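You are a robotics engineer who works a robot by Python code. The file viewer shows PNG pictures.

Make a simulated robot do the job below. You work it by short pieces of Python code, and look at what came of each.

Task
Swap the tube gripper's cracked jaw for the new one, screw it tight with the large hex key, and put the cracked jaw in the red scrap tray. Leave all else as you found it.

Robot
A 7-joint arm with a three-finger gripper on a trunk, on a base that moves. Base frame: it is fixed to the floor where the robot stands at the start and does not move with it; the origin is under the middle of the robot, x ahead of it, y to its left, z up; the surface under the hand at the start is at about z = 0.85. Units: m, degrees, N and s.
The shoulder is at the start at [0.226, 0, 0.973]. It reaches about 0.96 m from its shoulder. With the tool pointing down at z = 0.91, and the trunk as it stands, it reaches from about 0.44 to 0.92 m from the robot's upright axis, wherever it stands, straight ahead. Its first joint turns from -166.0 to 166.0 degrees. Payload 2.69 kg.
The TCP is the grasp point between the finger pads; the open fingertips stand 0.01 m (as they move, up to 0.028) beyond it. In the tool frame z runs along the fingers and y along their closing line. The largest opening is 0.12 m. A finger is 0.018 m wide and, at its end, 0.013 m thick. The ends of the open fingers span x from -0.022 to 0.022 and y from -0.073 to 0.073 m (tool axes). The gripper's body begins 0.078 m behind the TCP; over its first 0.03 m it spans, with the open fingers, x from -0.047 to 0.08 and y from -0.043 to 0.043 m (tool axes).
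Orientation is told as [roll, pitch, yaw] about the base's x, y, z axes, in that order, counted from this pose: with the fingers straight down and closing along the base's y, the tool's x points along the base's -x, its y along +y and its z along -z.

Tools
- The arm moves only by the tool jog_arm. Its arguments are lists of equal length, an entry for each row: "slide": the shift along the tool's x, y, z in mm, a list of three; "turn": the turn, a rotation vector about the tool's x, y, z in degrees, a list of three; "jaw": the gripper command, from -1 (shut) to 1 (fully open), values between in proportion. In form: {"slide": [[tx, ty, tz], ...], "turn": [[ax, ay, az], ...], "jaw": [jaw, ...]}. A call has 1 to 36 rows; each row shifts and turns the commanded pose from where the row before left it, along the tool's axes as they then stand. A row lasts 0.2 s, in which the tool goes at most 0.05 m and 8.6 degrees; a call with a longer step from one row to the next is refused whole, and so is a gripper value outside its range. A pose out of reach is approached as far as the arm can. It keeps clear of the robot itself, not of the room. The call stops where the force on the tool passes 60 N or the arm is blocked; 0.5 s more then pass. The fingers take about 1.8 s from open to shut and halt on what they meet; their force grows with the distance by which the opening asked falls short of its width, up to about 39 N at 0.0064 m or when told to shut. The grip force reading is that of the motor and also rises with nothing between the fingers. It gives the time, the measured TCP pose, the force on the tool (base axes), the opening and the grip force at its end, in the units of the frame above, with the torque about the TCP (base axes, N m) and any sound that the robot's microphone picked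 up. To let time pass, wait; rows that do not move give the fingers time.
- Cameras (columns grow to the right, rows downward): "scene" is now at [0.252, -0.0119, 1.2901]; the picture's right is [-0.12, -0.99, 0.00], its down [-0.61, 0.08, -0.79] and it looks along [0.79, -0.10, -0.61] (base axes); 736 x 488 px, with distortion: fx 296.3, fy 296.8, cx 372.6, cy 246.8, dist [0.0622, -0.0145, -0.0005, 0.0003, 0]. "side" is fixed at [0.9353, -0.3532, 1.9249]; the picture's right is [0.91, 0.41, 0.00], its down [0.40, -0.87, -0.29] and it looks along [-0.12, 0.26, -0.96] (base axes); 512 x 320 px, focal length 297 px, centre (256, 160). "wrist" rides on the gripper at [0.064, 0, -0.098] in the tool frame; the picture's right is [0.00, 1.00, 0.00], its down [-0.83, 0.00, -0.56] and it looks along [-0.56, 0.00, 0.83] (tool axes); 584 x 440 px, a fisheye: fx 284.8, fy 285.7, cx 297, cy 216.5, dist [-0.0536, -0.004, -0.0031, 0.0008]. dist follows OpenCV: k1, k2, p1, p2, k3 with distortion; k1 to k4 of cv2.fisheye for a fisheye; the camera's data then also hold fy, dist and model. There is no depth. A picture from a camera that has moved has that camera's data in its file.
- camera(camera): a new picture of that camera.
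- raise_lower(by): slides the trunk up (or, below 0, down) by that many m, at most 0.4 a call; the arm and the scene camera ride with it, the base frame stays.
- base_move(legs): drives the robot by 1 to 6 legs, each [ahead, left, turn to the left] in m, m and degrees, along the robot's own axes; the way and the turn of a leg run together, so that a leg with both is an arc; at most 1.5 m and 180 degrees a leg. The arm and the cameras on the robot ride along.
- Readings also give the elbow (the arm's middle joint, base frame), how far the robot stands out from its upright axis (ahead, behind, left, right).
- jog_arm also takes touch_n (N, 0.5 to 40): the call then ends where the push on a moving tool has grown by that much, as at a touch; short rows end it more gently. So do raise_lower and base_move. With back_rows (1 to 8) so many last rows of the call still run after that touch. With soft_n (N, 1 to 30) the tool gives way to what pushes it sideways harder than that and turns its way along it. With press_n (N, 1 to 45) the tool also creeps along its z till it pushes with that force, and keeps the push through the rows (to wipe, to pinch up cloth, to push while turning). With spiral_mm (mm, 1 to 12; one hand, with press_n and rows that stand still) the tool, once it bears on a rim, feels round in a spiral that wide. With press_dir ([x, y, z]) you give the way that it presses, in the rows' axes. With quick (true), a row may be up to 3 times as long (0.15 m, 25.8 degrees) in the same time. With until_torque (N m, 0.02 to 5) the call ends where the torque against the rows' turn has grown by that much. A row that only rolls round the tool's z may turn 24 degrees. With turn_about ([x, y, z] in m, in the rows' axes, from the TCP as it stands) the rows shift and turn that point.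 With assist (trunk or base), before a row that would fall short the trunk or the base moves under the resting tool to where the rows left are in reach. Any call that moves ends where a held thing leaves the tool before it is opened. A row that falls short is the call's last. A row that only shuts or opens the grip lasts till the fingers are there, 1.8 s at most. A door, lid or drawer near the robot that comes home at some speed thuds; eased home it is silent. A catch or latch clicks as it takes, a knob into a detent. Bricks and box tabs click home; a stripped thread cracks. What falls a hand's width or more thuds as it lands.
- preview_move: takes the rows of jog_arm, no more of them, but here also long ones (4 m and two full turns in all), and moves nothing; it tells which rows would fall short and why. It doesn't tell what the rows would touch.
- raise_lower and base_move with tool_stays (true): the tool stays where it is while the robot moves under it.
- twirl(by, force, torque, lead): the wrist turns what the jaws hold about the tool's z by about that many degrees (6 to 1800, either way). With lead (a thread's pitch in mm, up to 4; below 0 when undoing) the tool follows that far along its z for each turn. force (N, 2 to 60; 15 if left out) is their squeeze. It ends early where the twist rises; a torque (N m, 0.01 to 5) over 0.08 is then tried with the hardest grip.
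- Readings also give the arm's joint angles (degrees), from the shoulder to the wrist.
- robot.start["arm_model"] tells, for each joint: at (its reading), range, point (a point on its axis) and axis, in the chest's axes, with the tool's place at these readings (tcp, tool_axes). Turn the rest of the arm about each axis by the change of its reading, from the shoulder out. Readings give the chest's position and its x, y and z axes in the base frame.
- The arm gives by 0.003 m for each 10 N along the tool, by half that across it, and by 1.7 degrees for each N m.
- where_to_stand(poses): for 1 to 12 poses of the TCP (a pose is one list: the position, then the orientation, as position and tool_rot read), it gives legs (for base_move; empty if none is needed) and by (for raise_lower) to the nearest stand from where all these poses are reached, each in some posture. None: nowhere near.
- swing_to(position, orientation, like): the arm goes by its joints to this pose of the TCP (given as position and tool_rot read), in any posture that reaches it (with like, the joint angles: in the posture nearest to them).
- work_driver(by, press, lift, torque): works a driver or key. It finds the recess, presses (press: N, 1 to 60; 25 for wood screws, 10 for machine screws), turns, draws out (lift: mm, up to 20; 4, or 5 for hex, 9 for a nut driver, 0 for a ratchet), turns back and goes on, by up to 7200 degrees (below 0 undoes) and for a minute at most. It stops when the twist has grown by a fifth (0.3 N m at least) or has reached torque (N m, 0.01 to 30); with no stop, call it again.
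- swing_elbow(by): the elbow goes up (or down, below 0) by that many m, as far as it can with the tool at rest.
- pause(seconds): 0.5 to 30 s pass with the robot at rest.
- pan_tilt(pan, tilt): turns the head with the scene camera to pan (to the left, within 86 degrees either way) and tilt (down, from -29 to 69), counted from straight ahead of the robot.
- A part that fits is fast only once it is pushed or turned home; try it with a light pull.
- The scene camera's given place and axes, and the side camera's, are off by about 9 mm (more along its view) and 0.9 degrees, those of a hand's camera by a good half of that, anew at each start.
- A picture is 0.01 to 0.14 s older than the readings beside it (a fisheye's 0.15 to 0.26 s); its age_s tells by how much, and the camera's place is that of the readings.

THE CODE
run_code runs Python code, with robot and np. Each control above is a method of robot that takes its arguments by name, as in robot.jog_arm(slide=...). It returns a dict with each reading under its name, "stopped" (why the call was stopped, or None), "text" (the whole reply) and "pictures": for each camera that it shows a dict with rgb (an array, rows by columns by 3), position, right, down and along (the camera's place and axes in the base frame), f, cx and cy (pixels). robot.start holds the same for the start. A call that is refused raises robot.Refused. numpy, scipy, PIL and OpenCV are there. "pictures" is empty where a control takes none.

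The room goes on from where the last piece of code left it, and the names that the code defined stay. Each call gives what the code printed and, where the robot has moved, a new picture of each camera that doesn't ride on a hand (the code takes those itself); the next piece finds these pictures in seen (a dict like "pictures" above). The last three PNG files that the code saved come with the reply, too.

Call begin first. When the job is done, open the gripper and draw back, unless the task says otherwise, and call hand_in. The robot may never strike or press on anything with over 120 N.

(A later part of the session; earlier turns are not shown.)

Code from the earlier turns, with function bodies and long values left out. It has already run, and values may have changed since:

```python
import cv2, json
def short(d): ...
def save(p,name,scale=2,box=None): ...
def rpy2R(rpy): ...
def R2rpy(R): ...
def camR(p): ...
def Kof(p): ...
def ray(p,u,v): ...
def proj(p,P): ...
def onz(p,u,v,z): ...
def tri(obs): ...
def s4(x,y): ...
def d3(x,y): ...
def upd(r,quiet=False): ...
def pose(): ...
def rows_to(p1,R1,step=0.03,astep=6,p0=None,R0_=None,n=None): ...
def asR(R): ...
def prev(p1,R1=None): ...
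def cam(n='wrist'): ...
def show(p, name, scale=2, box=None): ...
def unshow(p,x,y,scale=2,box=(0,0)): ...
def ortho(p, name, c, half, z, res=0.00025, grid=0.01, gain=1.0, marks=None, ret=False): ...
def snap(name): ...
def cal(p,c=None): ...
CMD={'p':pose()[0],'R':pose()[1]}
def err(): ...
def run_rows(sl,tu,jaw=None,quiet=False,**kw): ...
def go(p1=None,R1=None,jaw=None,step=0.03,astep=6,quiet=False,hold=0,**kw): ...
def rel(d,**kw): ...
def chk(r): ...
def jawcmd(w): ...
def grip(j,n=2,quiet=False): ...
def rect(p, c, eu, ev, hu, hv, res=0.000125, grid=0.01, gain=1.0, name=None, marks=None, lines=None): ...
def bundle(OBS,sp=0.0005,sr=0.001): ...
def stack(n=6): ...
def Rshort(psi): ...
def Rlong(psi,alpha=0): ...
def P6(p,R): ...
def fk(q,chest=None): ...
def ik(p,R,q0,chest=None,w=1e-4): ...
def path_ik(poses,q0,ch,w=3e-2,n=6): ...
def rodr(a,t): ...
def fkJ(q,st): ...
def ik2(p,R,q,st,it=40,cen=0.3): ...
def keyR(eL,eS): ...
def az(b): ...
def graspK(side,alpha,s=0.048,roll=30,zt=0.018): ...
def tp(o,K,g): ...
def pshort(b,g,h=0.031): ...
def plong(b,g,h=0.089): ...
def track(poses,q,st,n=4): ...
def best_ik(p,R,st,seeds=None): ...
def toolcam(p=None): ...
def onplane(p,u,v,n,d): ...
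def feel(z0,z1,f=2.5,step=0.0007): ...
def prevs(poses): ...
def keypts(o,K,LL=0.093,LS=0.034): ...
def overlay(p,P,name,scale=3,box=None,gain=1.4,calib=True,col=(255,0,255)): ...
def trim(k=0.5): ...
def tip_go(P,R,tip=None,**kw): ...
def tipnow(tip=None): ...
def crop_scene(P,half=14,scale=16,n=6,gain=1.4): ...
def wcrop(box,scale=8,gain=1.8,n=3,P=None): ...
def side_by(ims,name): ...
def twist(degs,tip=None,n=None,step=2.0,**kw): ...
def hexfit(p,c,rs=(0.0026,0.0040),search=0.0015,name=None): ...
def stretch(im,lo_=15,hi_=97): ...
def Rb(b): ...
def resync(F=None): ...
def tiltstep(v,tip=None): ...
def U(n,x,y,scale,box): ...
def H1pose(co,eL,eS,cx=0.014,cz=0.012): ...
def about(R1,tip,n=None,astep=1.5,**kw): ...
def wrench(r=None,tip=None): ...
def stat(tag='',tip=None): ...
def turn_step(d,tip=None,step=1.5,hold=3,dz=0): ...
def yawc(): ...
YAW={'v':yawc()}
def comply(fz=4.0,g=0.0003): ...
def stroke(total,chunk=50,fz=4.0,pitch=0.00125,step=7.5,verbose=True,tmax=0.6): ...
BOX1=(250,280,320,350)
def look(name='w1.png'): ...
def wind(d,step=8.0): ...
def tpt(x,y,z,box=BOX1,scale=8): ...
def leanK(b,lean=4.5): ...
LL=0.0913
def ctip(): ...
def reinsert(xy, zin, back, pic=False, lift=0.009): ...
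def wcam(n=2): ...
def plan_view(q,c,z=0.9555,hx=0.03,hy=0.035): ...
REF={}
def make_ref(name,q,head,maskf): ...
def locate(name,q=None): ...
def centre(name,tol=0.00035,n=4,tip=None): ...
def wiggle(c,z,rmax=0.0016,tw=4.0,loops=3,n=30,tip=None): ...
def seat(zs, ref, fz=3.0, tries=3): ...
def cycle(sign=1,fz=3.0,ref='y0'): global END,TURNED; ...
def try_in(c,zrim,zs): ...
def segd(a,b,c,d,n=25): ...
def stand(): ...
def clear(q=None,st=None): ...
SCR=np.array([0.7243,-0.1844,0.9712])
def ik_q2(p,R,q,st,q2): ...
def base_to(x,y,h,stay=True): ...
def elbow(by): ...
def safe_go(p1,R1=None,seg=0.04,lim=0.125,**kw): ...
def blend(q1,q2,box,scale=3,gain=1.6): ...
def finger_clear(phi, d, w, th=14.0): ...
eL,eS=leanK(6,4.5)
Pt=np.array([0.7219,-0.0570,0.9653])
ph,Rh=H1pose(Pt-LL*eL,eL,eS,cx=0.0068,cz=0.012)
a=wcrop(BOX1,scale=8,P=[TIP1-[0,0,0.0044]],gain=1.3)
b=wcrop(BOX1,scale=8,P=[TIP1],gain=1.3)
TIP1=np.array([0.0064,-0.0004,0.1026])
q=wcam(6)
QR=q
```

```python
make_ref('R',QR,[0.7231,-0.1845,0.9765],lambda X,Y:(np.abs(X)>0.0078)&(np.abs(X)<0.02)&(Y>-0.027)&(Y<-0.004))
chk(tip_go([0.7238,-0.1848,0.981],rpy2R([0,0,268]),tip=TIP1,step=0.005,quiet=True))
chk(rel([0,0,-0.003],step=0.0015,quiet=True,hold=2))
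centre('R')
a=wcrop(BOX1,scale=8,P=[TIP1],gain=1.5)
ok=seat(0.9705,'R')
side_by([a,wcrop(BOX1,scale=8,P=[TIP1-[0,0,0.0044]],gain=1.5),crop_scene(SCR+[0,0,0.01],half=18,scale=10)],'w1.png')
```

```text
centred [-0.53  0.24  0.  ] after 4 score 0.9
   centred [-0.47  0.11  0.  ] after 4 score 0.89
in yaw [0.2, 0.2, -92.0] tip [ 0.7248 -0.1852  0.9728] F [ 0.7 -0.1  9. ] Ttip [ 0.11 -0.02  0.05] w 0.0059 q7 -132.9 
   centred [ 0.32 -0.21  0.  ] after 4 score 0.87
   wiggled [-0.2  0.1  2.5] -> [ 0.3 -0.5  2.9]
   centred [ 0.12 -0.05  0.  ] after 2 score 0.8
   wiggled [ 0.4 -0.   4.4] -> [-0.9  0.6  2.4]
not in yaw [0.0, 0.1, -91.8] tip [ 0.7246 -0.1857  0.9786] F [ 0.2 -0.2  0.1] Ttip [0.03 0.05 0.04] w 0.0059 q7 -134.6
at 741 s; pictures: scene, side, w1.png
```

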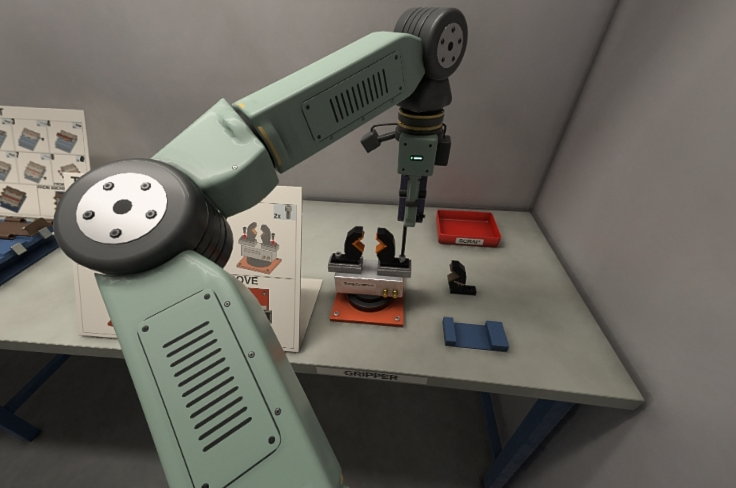

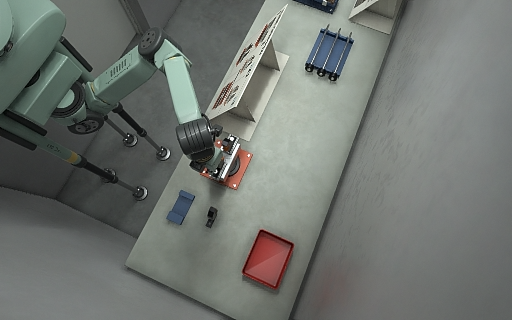

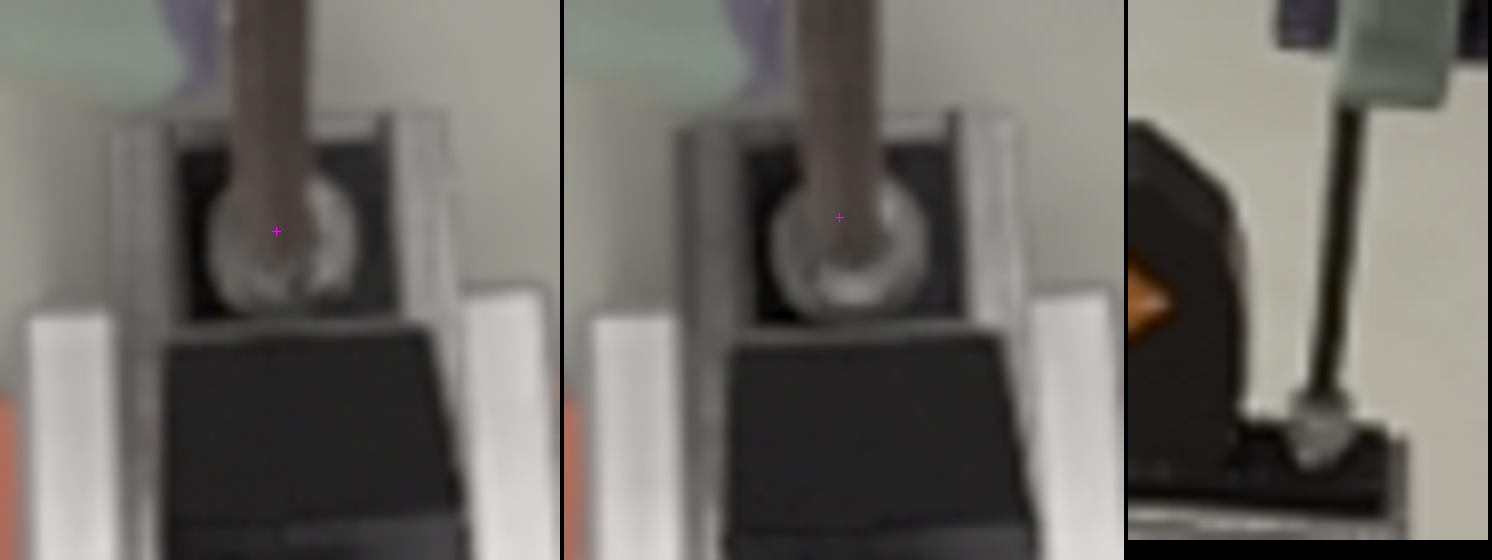

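```python
centre('R',tol=0.0005)
for i in range(9):
    rel([0,0,-0.001],quiet=True,hold=4); F,T=wrench(); print(ctip()[2].round(4),tipnow(TIP1),F.round(1))
    if F[2]>4: break
side_by([wcrop(BOX1,scale=8,P=[TIP1-[0,0,0.0044],TIP1],gain=1.5,n=6),crop_scene(SCR+[0,0,0.005],half=12,scale=16,n=10)],'w1.png')
```

```text
centred [0.02 0.36 0.  ] after 1 score 0.83
0.977 [ 0.7232 -0.1864  0.9762] [ 0.   0.  -0.1]
0.976 [ 0.7238 -0.1869  0.976 ] [-0.1  0.1 -0. ]
0.975 [ 0.7235 -0.1873  0.9737] [-0.3  0.2 -0.3]
0.974 [ 0.7225 -0.186   0.9738] [ 0.2 -0.2  2.6]
0.973 [ 0.7225 -0.186   0.9737] [-0.9 -0.2  4.8]
at 748 s; pictures: scene, side, w1.png
```

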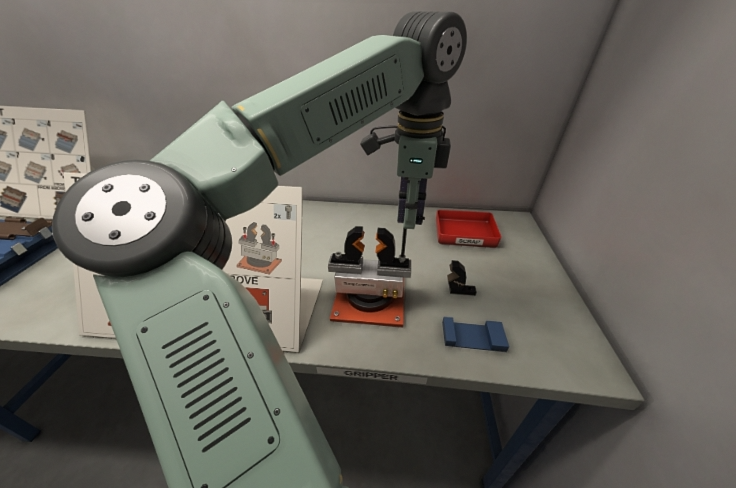

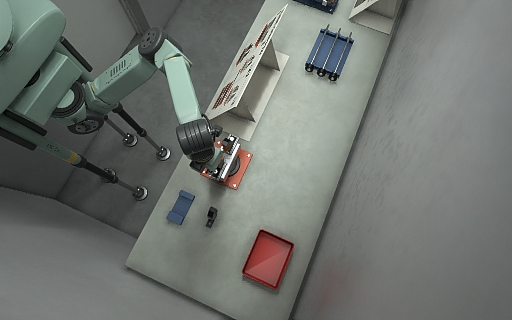

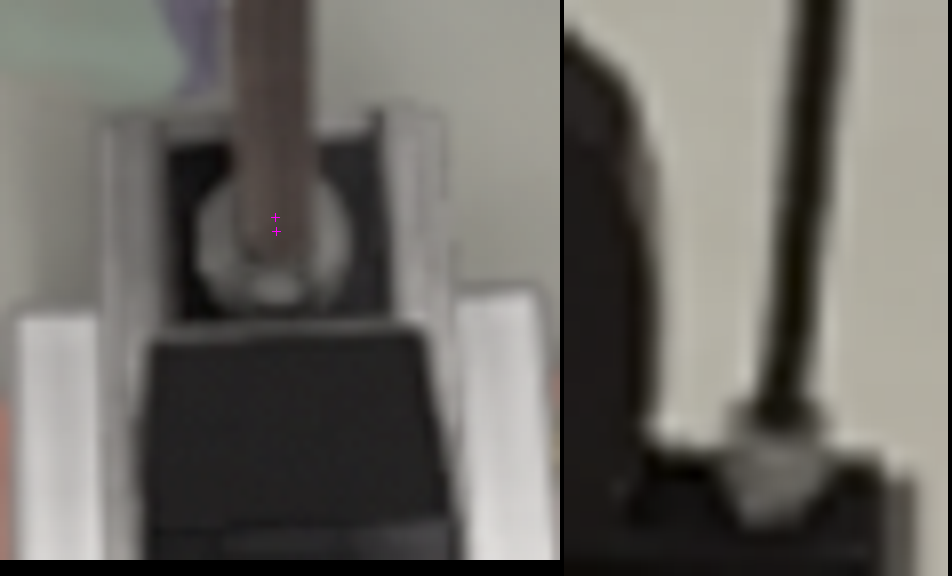

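```python
rel([0,0.0006,0.003],quiet=True,hold=2); rel([0,0,-0.0035],step=0.0012,quiet=True,hold=3); stat()
a=wcrop(BOX1,scale=8,P=[TIP1-[0,0,0.0044],TIP1],gain=1.5,n=4)
for i in range(8):
    turn_step(-10,step=2.5); YAW['v']-=10; stat(YAW['v'])
    if wrench()[0][2]<1.5: break
side_by([a,wcrop(BOX1,scale=8,P=[TIP1-[0,0,0.0044],TIP1],gain=1.5,n=4),crop_scene(SCR+[0,0,0.005],half=12,scale=12,n=10)],'w1.png')
```

```text
yaw [0.3, 0.1, -91.9] tip [ 0.7234 -0.1853  0.9735] F [1.2 0.3 1.8] Ttip [ 0.04 -0.   -0.01] w 0.0059 q7 -134.8 
258.0 yaw [0.0, 0.0, -101.6] tip [ 0.7235 -0.1846  0.9743] F [-0.2 -0.4  3.1] Ttip [0.03 0.03 0.03] w 0.0059 q7 -125.6 
248.0 yaw [0.0, 0.1, -111.8] tip [ 0.7231 -0.1851  0.973 ] F [ 0.1 -0.1  4.8] Ttip [-0.   -0.01 -0.01] w 0.0059 q7 -116.1 
238.0 yaw [-0.1, 0.2, -121.5] tip [ 0.723  -0.1862  0.9737] F [-0.5  0.1  3.4] Ttip [-0.01 -0.03  0.02] w 0.0059 q7 -106.9 
228.0 yaw [0.0, 0.3, -131.9] tip [ 0.7241 -0.1843  0.9741] F [ 0.2 -0.1  4.5] Ttip [0.05 0.   0.02] w 0.0059 q7 -97.2 
218.0 yaw [0.3, 0.3, -141.6] tip [ 0.7246 -0.1848  0.9726] F [0.  0.3 3.6] Ttip [-0.01  0.02 -0.01] w 0.0059 q7 -86.9 
208.0 yaw [0.1, 0.2, -152.1] tip [ 0.7237 -0.1848  0.9739] F [0.3 0.1 2.9] Ttip [ 0.03  0.02 -0.03] w 0.0059 q7 -77.0 
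198.0 yaw [0.0, 0.4, -161.8] tip [ 0.7233 -0.1838  0.9743] F [0.4 1.4 2.9] Ttip [-0.01  0.03  0.  ] w 0.0059 q7 -67.2 
188.0 yaw [-0.4, 0.0, -171.7] tip [ 0.7239 -0.1847  0.9738] F [-0.2  1.8  3.1] Ttip [-0.04 -0.03  0.01] w 0.0059 q7 -57.2
at 762 s; pictures: scene, side, w1.png
```

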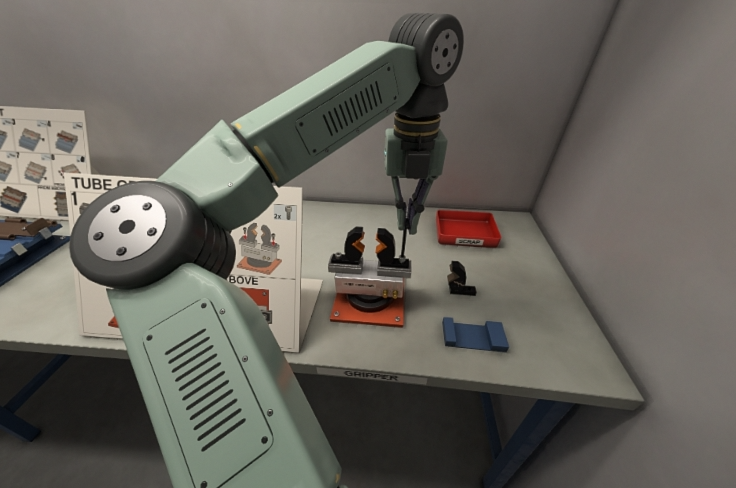

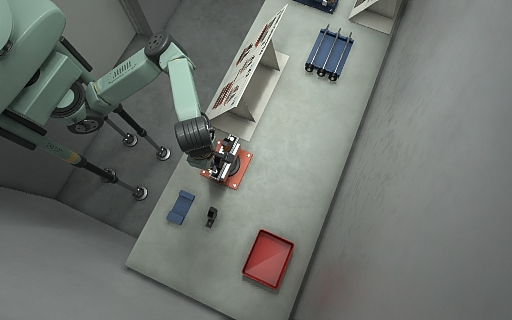

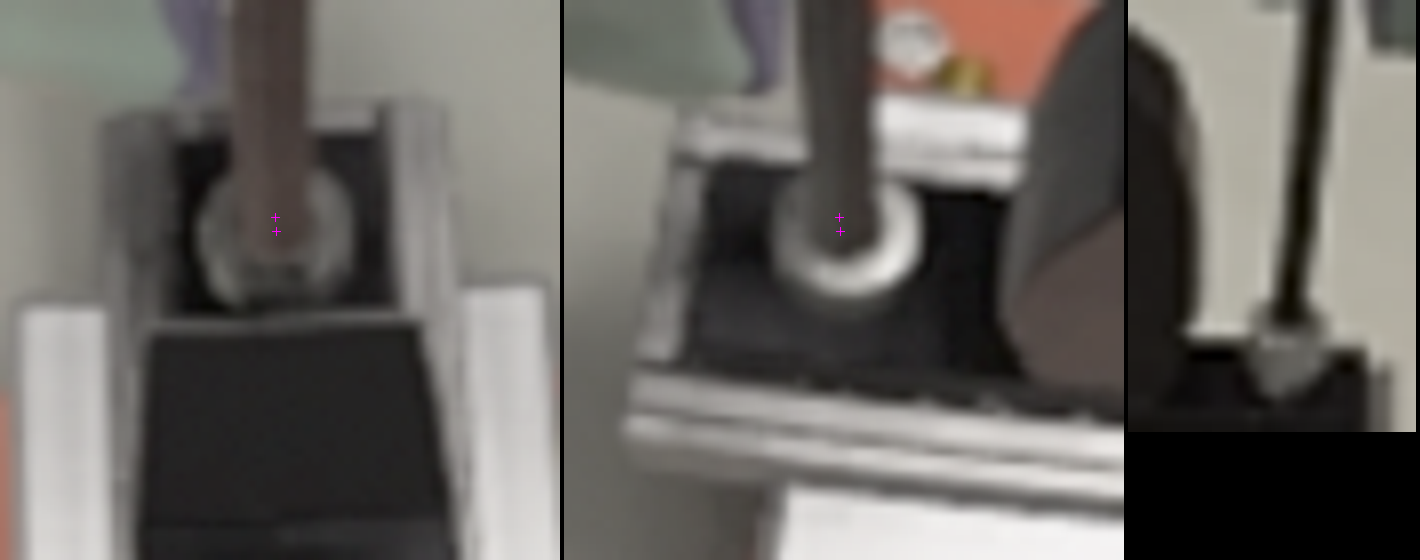

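```python
def socket_view(c,shifts=([0,0,0],[0.0012,0.001,0],[0.001,-0.0023,0],[-0.0025,0.0011,0],[0.0003,0.0002,0])):
    ims=[];cs=[];qs=[]
    for d in shifts:
        rel(d,quiet=True,hold=3); q=wcam(4); qs.append(q)
        im=rect(q,c,[0,-1,0],[1,0,0],0.012,0.012,res=0.00006,grid=0); g=cv2.GaussianBlur(im.mean(2).astype(np.float32),(0,0),3)
        gy,gx=np.gradient(g); best=None; th=np.radians(np.arange(0,360,6))
        for cy in range(150,251,2):
            for cx in range(150,251,2):
                yy=(cy+105*np.sin(th)).astype(int); xx=(cx+105*np.cos(th)).astype(int)
                s=np.sum(np.sqrt(np.maximum(-(gx[yy,xx]*np.cos(th)+gy[yy,xx]*np.sin(th)),0)))
                if best is None or s>best[0]: best=(s,cx,cy)
        _,cx,cy=best; cs.append(np.array(c)+[(199.5-cy)*0.00006,(199.5-cx)*0.00006,0]); ims.append(im[cy-140:cy+140,cx-140:cx+140].astype(float))
    m=np.mean(ims,0); g=m.mean(2); th=np.radians(np.arange(0,360,3)); rr=np.linspace(0.0028,0.0042,8)/0.00006
    a=cv2.remap(np.log(g+8).astype(np.float32),(140-np.outer(rr,np.sin(th))).astype(np.float32),(140-np.outer(rr,np.cos(th))).astype(np.float32),cv2.INTER_LINEAR).mean(0)
    h=np.mean(-a*np.exp(6j*th)); print('corner az',np.degrees(np.angle(h))/6,abs(h),'centre',np.mean(cs,0))
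    return cv2.resize(m.astype(np.uint8),None,fx=2,fy=2),cs,qs,[i.astype(np.uint8) for i in ims]
rel([0,0,0.006],quiet=True); rel(-CMD['R'][:,0]*0.016,quiet=True,step=0.006)
m,cs,qs,ims=socket_view([0.724,-0.1845,0.9755])
side_by([m,np.vstack(ims[:2]),np.vstack(ims[2:4])],'o1.png')
```

```text
corner az 4.78127509500898 0.015625276665371023 centre [ 0.7237 -0.1839  0.9755]
at 768 s; pictures: scene, side, o1.png
```

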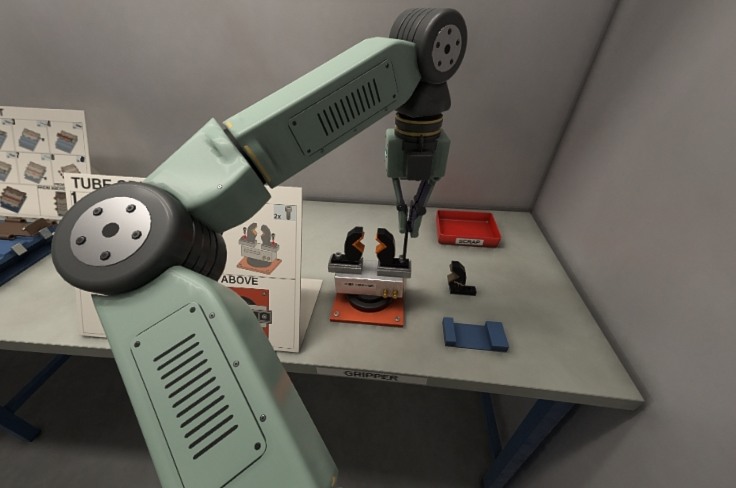

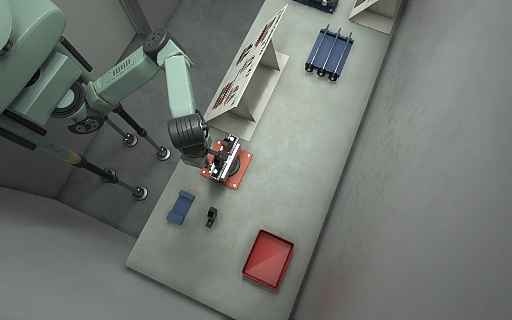

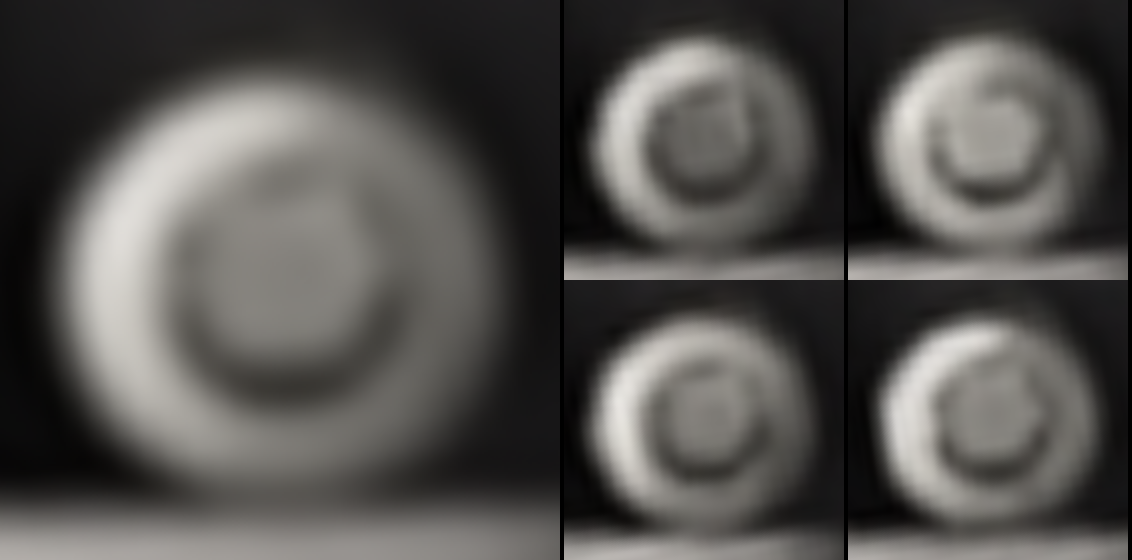

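```python
chk(tip_go([0.724,-0.23,0.992],CMD['R'],tip=TIP1,step=0.008,quiet=True))
wind(-YAW['v']); upd(robot.pause(seconds=0.5),True); trim(0.7)
chk(tip_go([0.778,-0.215,0.985],rpy2R([0,0,0]),tip=TIP1,step=0.012,quiet=True))
chk(tip_go([0.778,-0.195,0.90],rpy2R([0,0,0]),tip=TIP1,step=0.012)); trim(0.5)
m,cs,qs,ims=socket_view([0.724,-0.1845,0.9755])
side_by([m,np.vstack(ims[:2]),np.vstack(ims[2:4])],'o1.png')
```

```text
t 779.2 pos [0.785, -0.1953, 1.0014] rot [-0.1, -0.2, -0.1] F [-0.1, 0.3, -0.7] T [0.0, -0.05, 0.03] w 0.0059 g 38.4  
    err [ 0.6 -0.7 -1.2] [-0.1 -0.2 -0.1] elbow [0.5075, 0.0215, 1.1443] q [-46.5, 107.3, 77.1, 86.0, 73.3, 103.3, 136.1]
corner az 2.9993435915653617 0.01594340194079747 centre [ 0.7243 -0.1842  0.9755]
at 784 s; pictures: scene, side, o1.png
```

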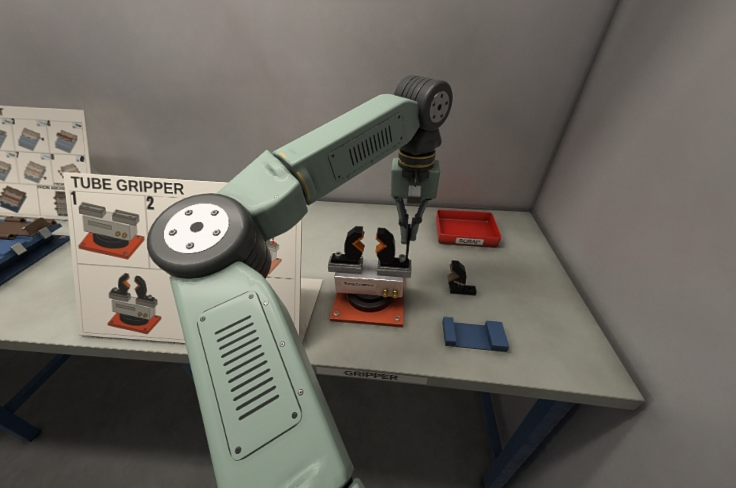

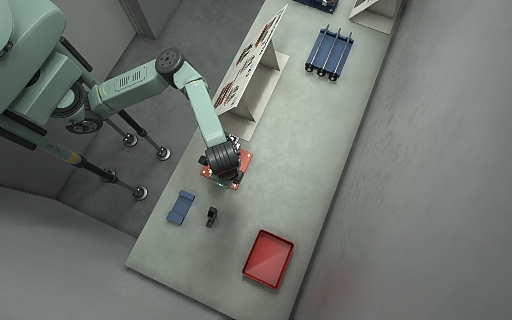

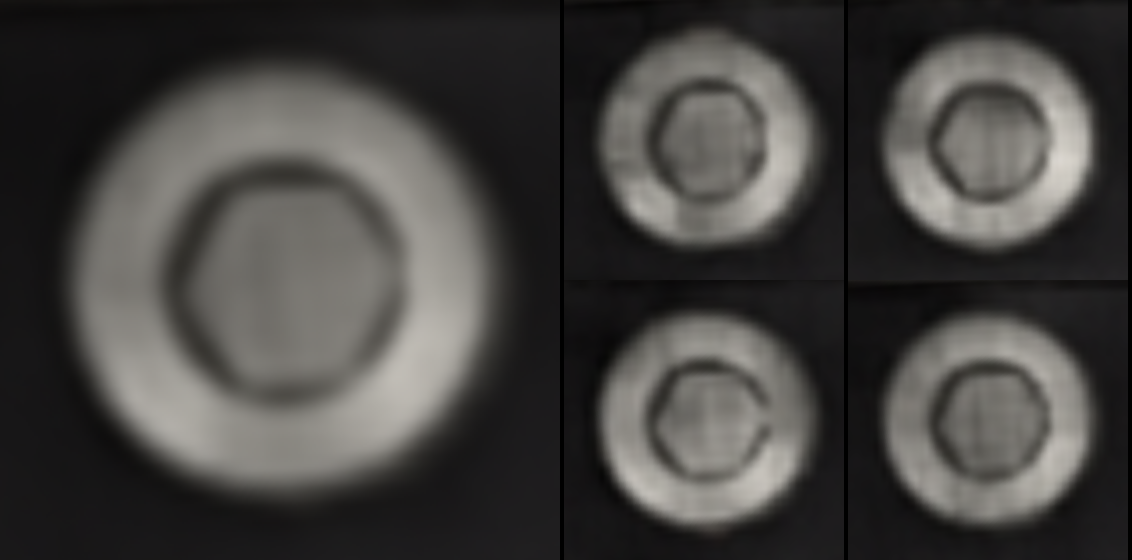

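```python
chk(tip_go([0.778,-0.215,0.99],rpy2R([0,0,0]),tip=TIP1,step=0.012,quiet=True))
chk(tip_go([0.735,-0.215,0.99],rpy2R([0,0,0]),tip=TIP1,step=0.012,quiet=True)); YAW['v']=0
wind(213); upd(robot.pause(seconds=0.5),True); trim(0.7)
R213=rpy2R([0,0,213])
chk(tip_go(np.array([0.7242,-0.1843,0.980])-R213[:,0]*0.013-R213[:,1]*0.003,R213,tip=TIP1,step=0.005,quiet=True,hold=2)); trim(0.5)
m,cs,qs,ims=socket_view([0.724,-0.1845,0.9755],shifts=([0,0,0],[0.001,-0.001,0]))
print(cs)
q=qs[-1]
side_by([rect(q,cs[-1],[0,-1,0],[1,0,0],0.012,0.012,res=0.00005,grid=0,marks=[cs[-1]]+[cs[-1]+az(a)*0.0065 for a in range(0,360,30)]),cv2.resize((plan_view(q,cs[-1])*16).astype(np.uint8),None,fx=2.4,fy=2.4)[...,None].repeat(3,2)],'o1.png')
```

```text
corner az 27.64342022889446 0.0045246258516201555 centre [ 0.7234 -0.1845  0.9755]
[array([ 0.7234, -0.1843,  0.9755]), array([ 0.7234, -0.1847,  0.9755])]
at 797 s; pictures: scene, side, o1.png
```

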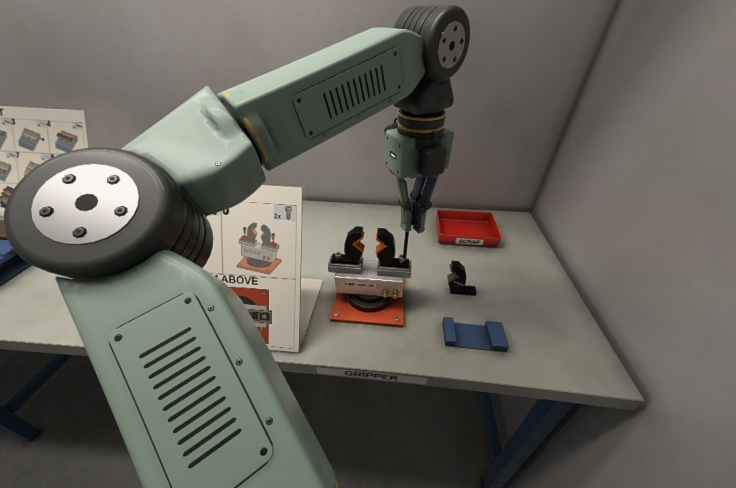

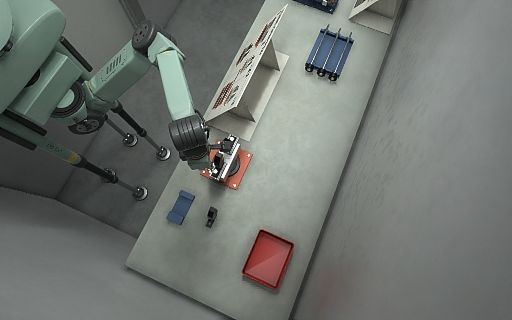

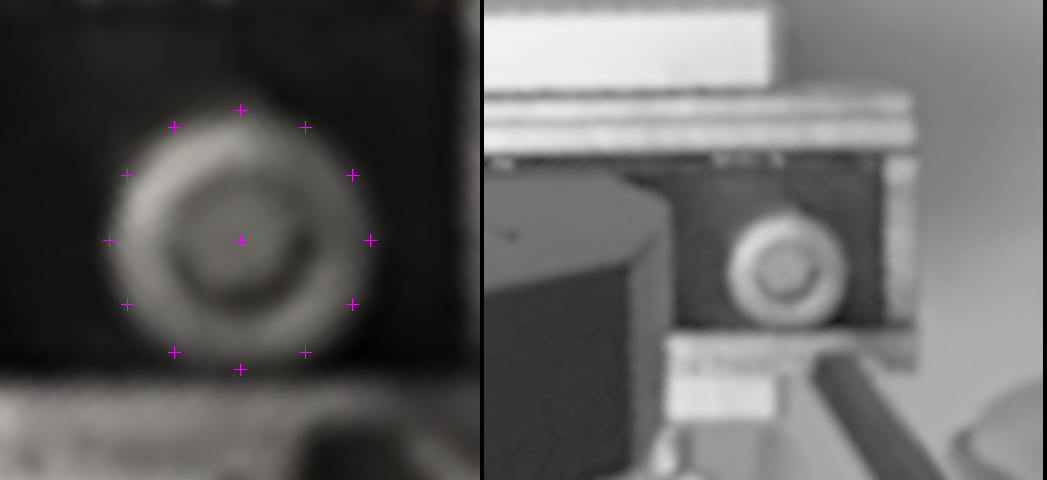

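```python
def onray(q,P,z): o=q['position']; return o+(P-o)*(z-o[2])/(P[2]-o[2])
hd=onray(q,cs[-1],0.9742); print(hd)
make_ref('B',q,hd,lambda X,Y:((X>0.008)&(X<0.022)&(Y<0.012)&(Y>-0.026))|((Y<-0.011)&(Y>-0.026)&(X>-0.004)&(X<0.022)))
chk(tip_go([hd[0],hd[1],0.980],R213,tip=TIP1,step=0.005,quiet=True))
chk(rel([0,0,-0.003],step=0.0015,quiet=True,hold=2))
centre('B',tol=0.00025,n=6)
a=wcrop(BOX1,scale=8,P=[TIP1],gain=1.3,n=4)
for i in range(9):
    rel([0,0,-0.001],quiet=True,hold=3); F,T=wrench(); h,s=locate('B'); print(ctip()[2].round(4),tipnow(TIP1),F.round(1),((h-tipnow(TIP1))*1000).round(2)[:2])
    if F[2]>3: break
side_by([a,wcrop(BOX1,scale=8,P=[TIP1-[0,0,0.0044],TIP1],gain=1.3,n=4),crop_scene(SCR+[0,0,0.005],half=12,scale=12,n=10)],'w1.png')
```

```text
[ 0.7231 -0.1848  0.9742]
   centred [-0.04 -0.23  0.  ] after 6 score 0.84
0.976 [ 0.7239 -0.1848  0.9752] [-0.1 -0.4 -0.3] [ 0.04 -0.11]
0.975 [ 0.7239 -0.184   0.9747] [ 0.  -0.  -0.5] [-0.08 -0.28]
0.974 [ 0.7246 -0.1846  0.9755] [-0.1 -0.1 -0.2] [-1.22 -0.65]
0.973 [ 0.724  -0.1833  0.9742] [-0.2 -0.   2.7] [-1.06 -0.33]
0.972 [ 0.724  -0.1836  0.9742] [0.2 0.  4.6] [-1.05 -0.36]
at 811 s; pictures: scene, side, w1.png
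```

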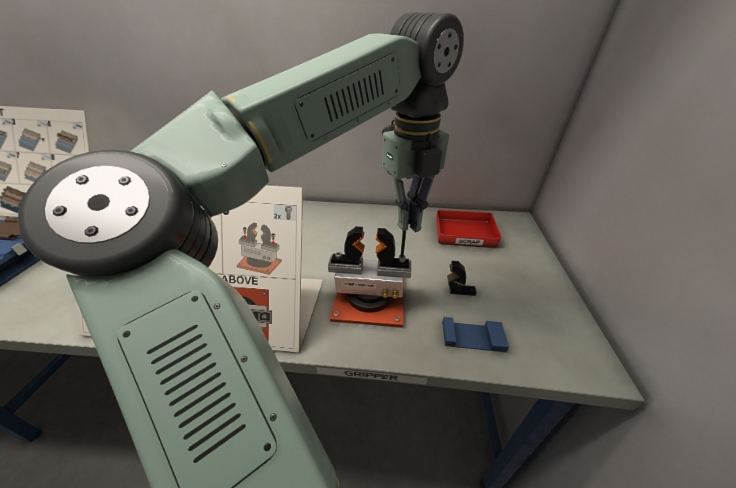

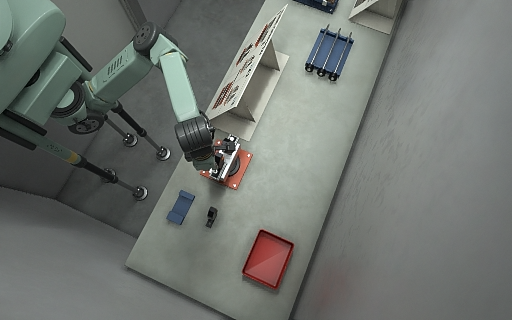

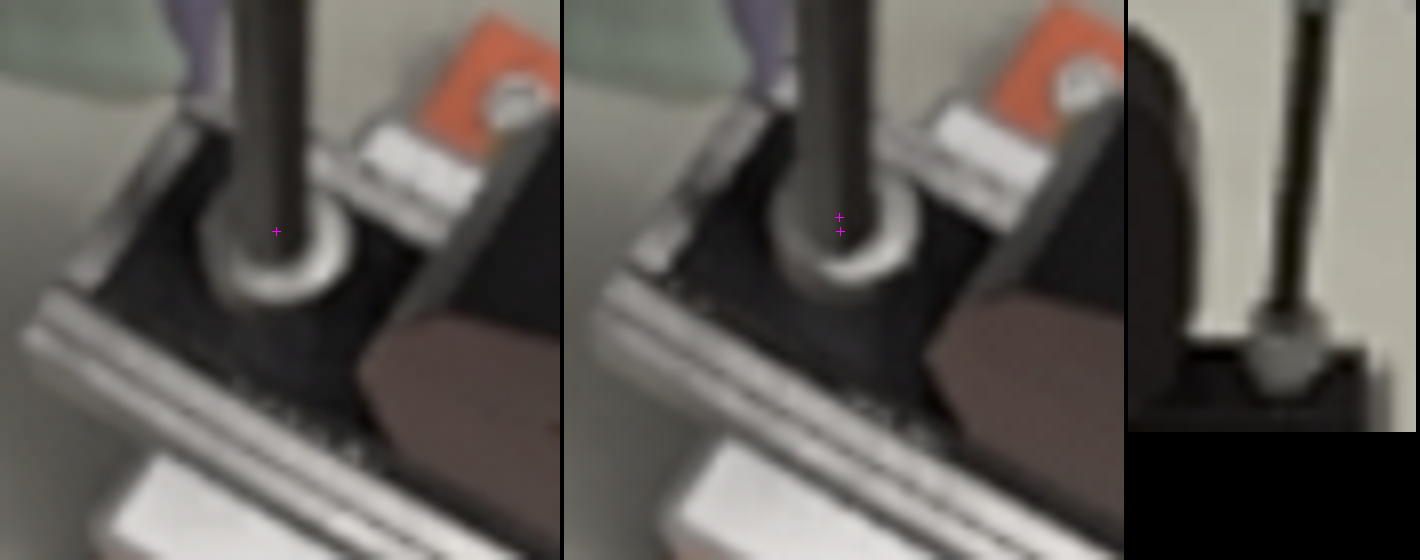

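```python
def peck(d,up=0.008):
    Rt=CMD['R'].T; rows=[Rt@(np.array(d)*0.0+[0,0,up/2])*1000,Rt@(np.array(d)+[0,0,up/2])*1000,np.zeros(3)]+[Rt@[0,0,-up*1000/5]]*5+[np.zeros(3)]*3
    return run_rows([r_.tolist() for r_ in rows],[[0,0,0]]*len(rows),quiet=True)
def peck_in(ref,n=6,fin=1.6):
    # the commanded height presses ~4 N on the rim
    for i in range(n+1):
        F,T=wrench(); h,s=locate(ref); d=h-tipnow(TIP1); d[2]=0; print('   ',i,F.round(1),tipnow(TIP1)[2].round(4),(d*1000).round(2)[:2],round(s,2))
        if F[2]<fin: return True
        if i==n or s<0.6: return False
        if np.linalg.norm(d)<0.0003: d=d+0.0004*az(137*i)
        peck(d*0.9)
ok=peck_in('B')
if ok:
    for i in range(5):
        rel([0,0,-0.0012],quiet=True,hold=3); stat()
        if wrench()[0][2]>3: break
side_by([wcrop(BOX1,scale=8,P=[TIP1-[0,0,0.0044],TIP1],gain=1.3,n=4),crop_scene(SCR+[0,0,0.005],half=12,scale=12,n=10)],'w1.png')
```

```text
0 [0.2 0.  4.6] 0.9742 [-1.05 -0.37] 0.8
    1 [-0.6  0.7  4.7] 0.9725 [ 0.89 -0.49] 0.84
    2 [0.7 0.4 4.4] 0.9733 [-0.31  0.9 ] 0.83
    3 [-0.1 -0.4 -0.4] 0.9706 [0.31 0.11] 0.81
 yaw [0.0, -0.1, -147.1] tip [ 0.7228 -0.1846  0.9703] F [-0.3 -1.  -0.6] Ttip [ 0.03 -0.01 -0.01] w 0.0059 q7 -78.8 
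 yaw [0.0, -0.1, -147.1] tip [ 0.7236 -0.1843  0.9692] F [ 0.1 -0.5  0. ] Ttip [-0.    0.01  0.01] w 0.0059 q7 -78.9 
 yaw [0.1, 0.0, -147.1] tip [ 0.7238 -0.1844  0.9691] F [0.2 0.1 2.4] Ttip [-0.03  0.02 -0.  ] w 0.0059 q7 -78.9 
 yaw [0.0, 0.1, -147.1] tip [ 0.7237 -0.1843  0.9691] F [-0.4 -0.3  4.9] Ttip [ 0.02 -0.01 -0.03] w 0.0059 q7 -78.9
at 822 s; pictures: scene, side, w1.png
```

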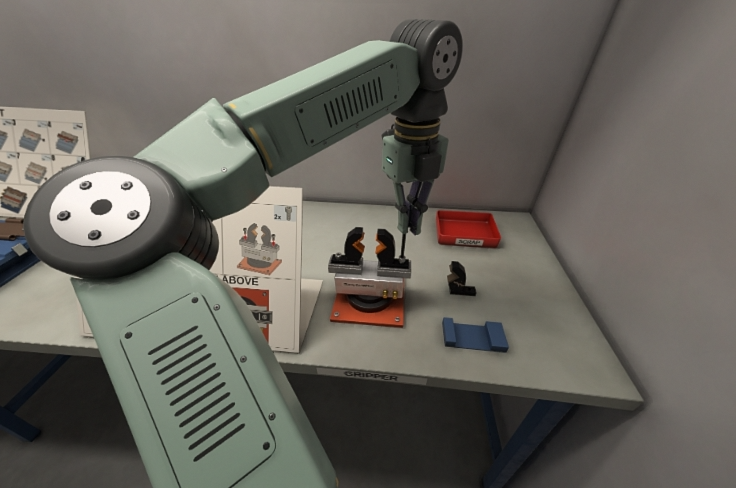

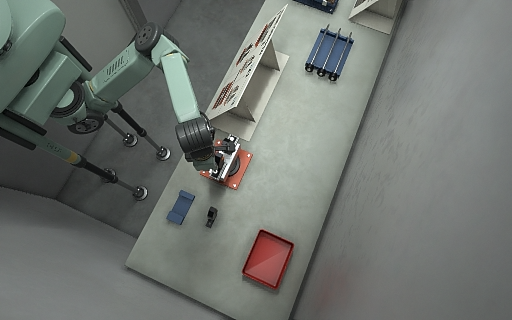

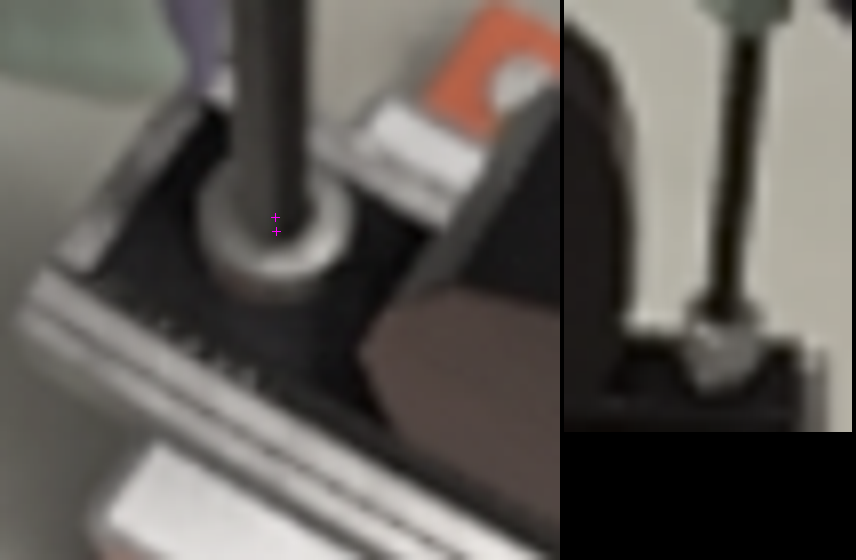

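```python
upd(robot.pause(seconds=0.5)); stat('start')
ok=stroke(-244,chunk=40.67,fz=4.0,tmax=0.4)
print(ok,YAW)
q=wcam(); 
from PIL import Image
Image.fromarray(q['rgb']).resize((1168,880)).save('w.png')
```

```text
t 822.6 pos [0.7184, -0.1881, 1.0717] rot [0.0, 0.0, -147.1] F [-0.3, 0.7, 5.4] T [-0.02, 0.0, -0.01] w 0.0059 g 38.5  
start yaw [0.0, 0.0, -147.1] tip [ 0.7236 -0.1843  0.9691] F [-0.2  0.2  4.6] Ttip [-0.05 -0.   -0.01] w 0.0059 q7 -78.9 
172 yaw [-0.3, 0.0, 172.4] tip [ 0.7235 -0.1833  0.9688] F [-0.3  0.4  3. ] Ttip [ 0.03 -0.04  0.02] w 0.0059 q7 -40.7 
132 yaw [0.0, 0.3, 131.7] tip [ 0.7241 -0.1846  0.9687] F [-0.3  0.7  5.2] Ttip [-0.01  0.04  0.04] w 0.0059 q7 0.4 
91 yaw [-0.5, 0.1, 91.4] tip [ 0.7248 -0.1845  0.9682] F [ 0.9 -0.2  5. ] Ttip [ 0.   -0.01  0.01] w 0.0059 q7 41.8 
50 yaw [-0.4, -0.6, 50.6] tip [ 0.7248 -0.1839  0.9687] F [2.  1.1 4.8] Ttip [-0.07 -0.04  0.01] w 0.0059 q7 81.9 
10 yaw [-0.1, -0.7, 9.6] tip [ 0.7247 -0.1844  0.968 ] F [ 1.9 -0.8  2.7] Ttip [-0.01  0.05 -0.01] w 0.0059 q7 123.3 
-31 yaw [0.0, -0.4, -30.9] tip [ 0.7256 -0.1852  0.9678] F [ 0.2 -0.8  4.8] Ttip [ 0.01 -0.04  0.02] w 0.0059 q7 162.9 
True {'v': np.float64(-31.000000000000014)}
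at 834 s; pictures: scene, side, w.png
```

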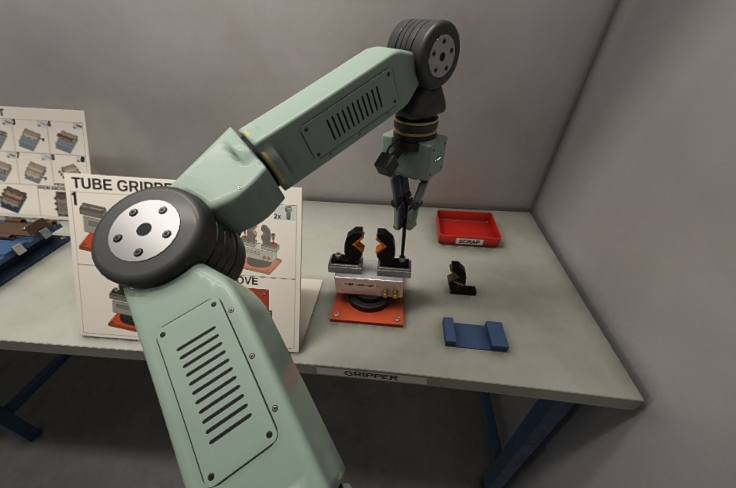

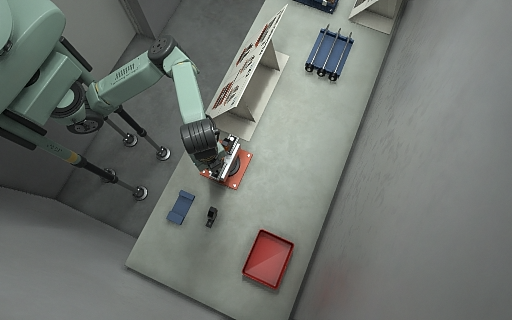

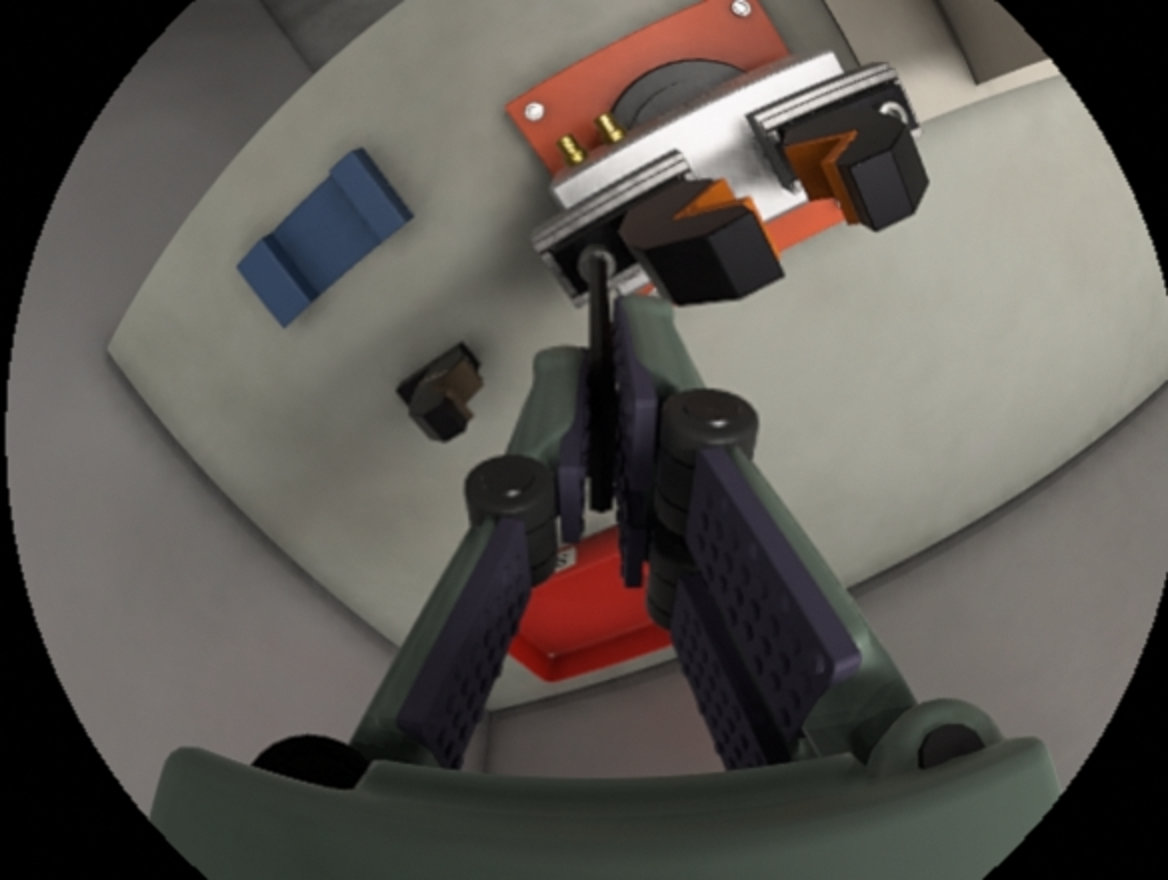

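```python
for k,v in REF.items(): print(k,v['head'],[x for x in v])
turn_step(4); YAW['v']+=4; stat('backed')
zs=0.9680
chk(rel([0,0,0.009],step=0.002,quiet=True,hold=1)); stat('up'); trim(0.6); wind(240); upd(robot.pause(seconds=0.5),True); trim(0.6)
chk(tip_go([0.7243,-0.1844,zs+0.008],rpy2R([0,0,YAW['v']]),tip=TIP1,hold=2,quiet=True)); stat('above')
print(locate('B'),tipnow(TIP1))
```

```text
y0 [ 0.7235 -0.184   0.9749] ['g', 'head', 'mask']
L [ 0.7222 -0.0565  0.9712] ['g', 'head', 'mask']
J [ 0.7239 -0.1857  0.9644] ['g', 'head', 'mask']
R [ 0.7231 -0.1845  0.9765] ['g', 'head', 'mask']
B [ 0.7231 -0.1848  0.9742] ['g', 'head', 'mask']
backed yaw [0.1, -0.2, -27.1] tip [ 0.7254 -0.185   0.9678] F [ 0.8 -0.8  5. ] Ttip [0.05 0.03 0.01] w 0.0059 q7 159.2 
up yaw [0.2, -0.2, -27.0] tip [ 0.7246 -0.1846  0.9736] F [-0.2  0.  -0.2] Ttip [ 0.   -0.04  0.01] w 0.0059 q7 159.5 
above yaw [0.1, 0.2, -146.9] tip [ 0.7239 -0.184   0.9753] F [ 0.1 -0.3 -0.5] Ttip [ 0.06 -0.02 -0.03] w 0.0059 q7 -78.7 
(array([ 0.7231, -0.184 ,  0.9742]), 0.8364540934562683) [ 0.7239 -0.184   0.9753]
at 844 s; pictures: scene, side
```

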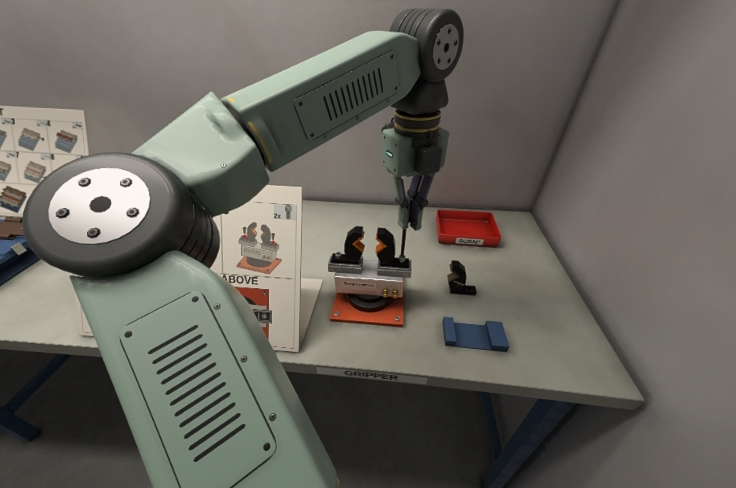

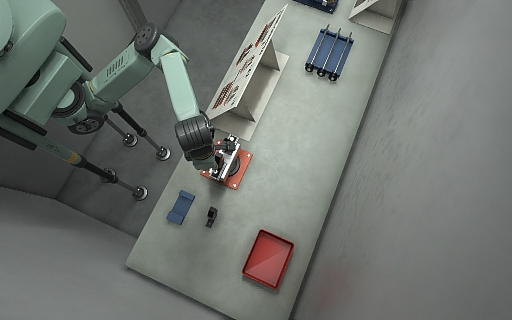

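```python
def reinsert(zs,ref='B'):
    h,s=locate(ref); d=h-tipnow(TIP1); d[2]=0
    if s>0.6 and np.linalg.norm(d)<0.003: rel(d*0.8,hold=1,quiet=True)
    dz=zs+0.0022-0.5*(tipnow(TIP1)[2]+ctip()[2])
    rel([0,0,dz],step=0.0012,hold=3,quiet=True); stat('probe')
    if not peck_in(ref): return False
    rel([0,0,-0.0033],step=0.001,hold=3,quiet=True); stat('in')
    return tipnow(TIP1)[2]<zs+0.0018
print(reinsert(zs))
```

```text
probe yaw [0.2, 0.3, -146.9] tip [ 0.7231 -0.1851  0.97  ] F [ 1.2  0.3 -0.1] Ttip [0.03 0.01 0.  ] w 0.0059 q7 -79.2 
    0 [ 1.2  0.3 -0.1] 0.97 [0.09 0.32] 0.83
in yaw [0.2, 0.2, -146.9] tip [ 0.7236 -0.1841  0.9681] F [0.7 0.2 3. ] Ttip [0.02 0.05 0.  ] w 0.0059 q7 -79.2 
True
at 848 s; pictures: scene, side
```

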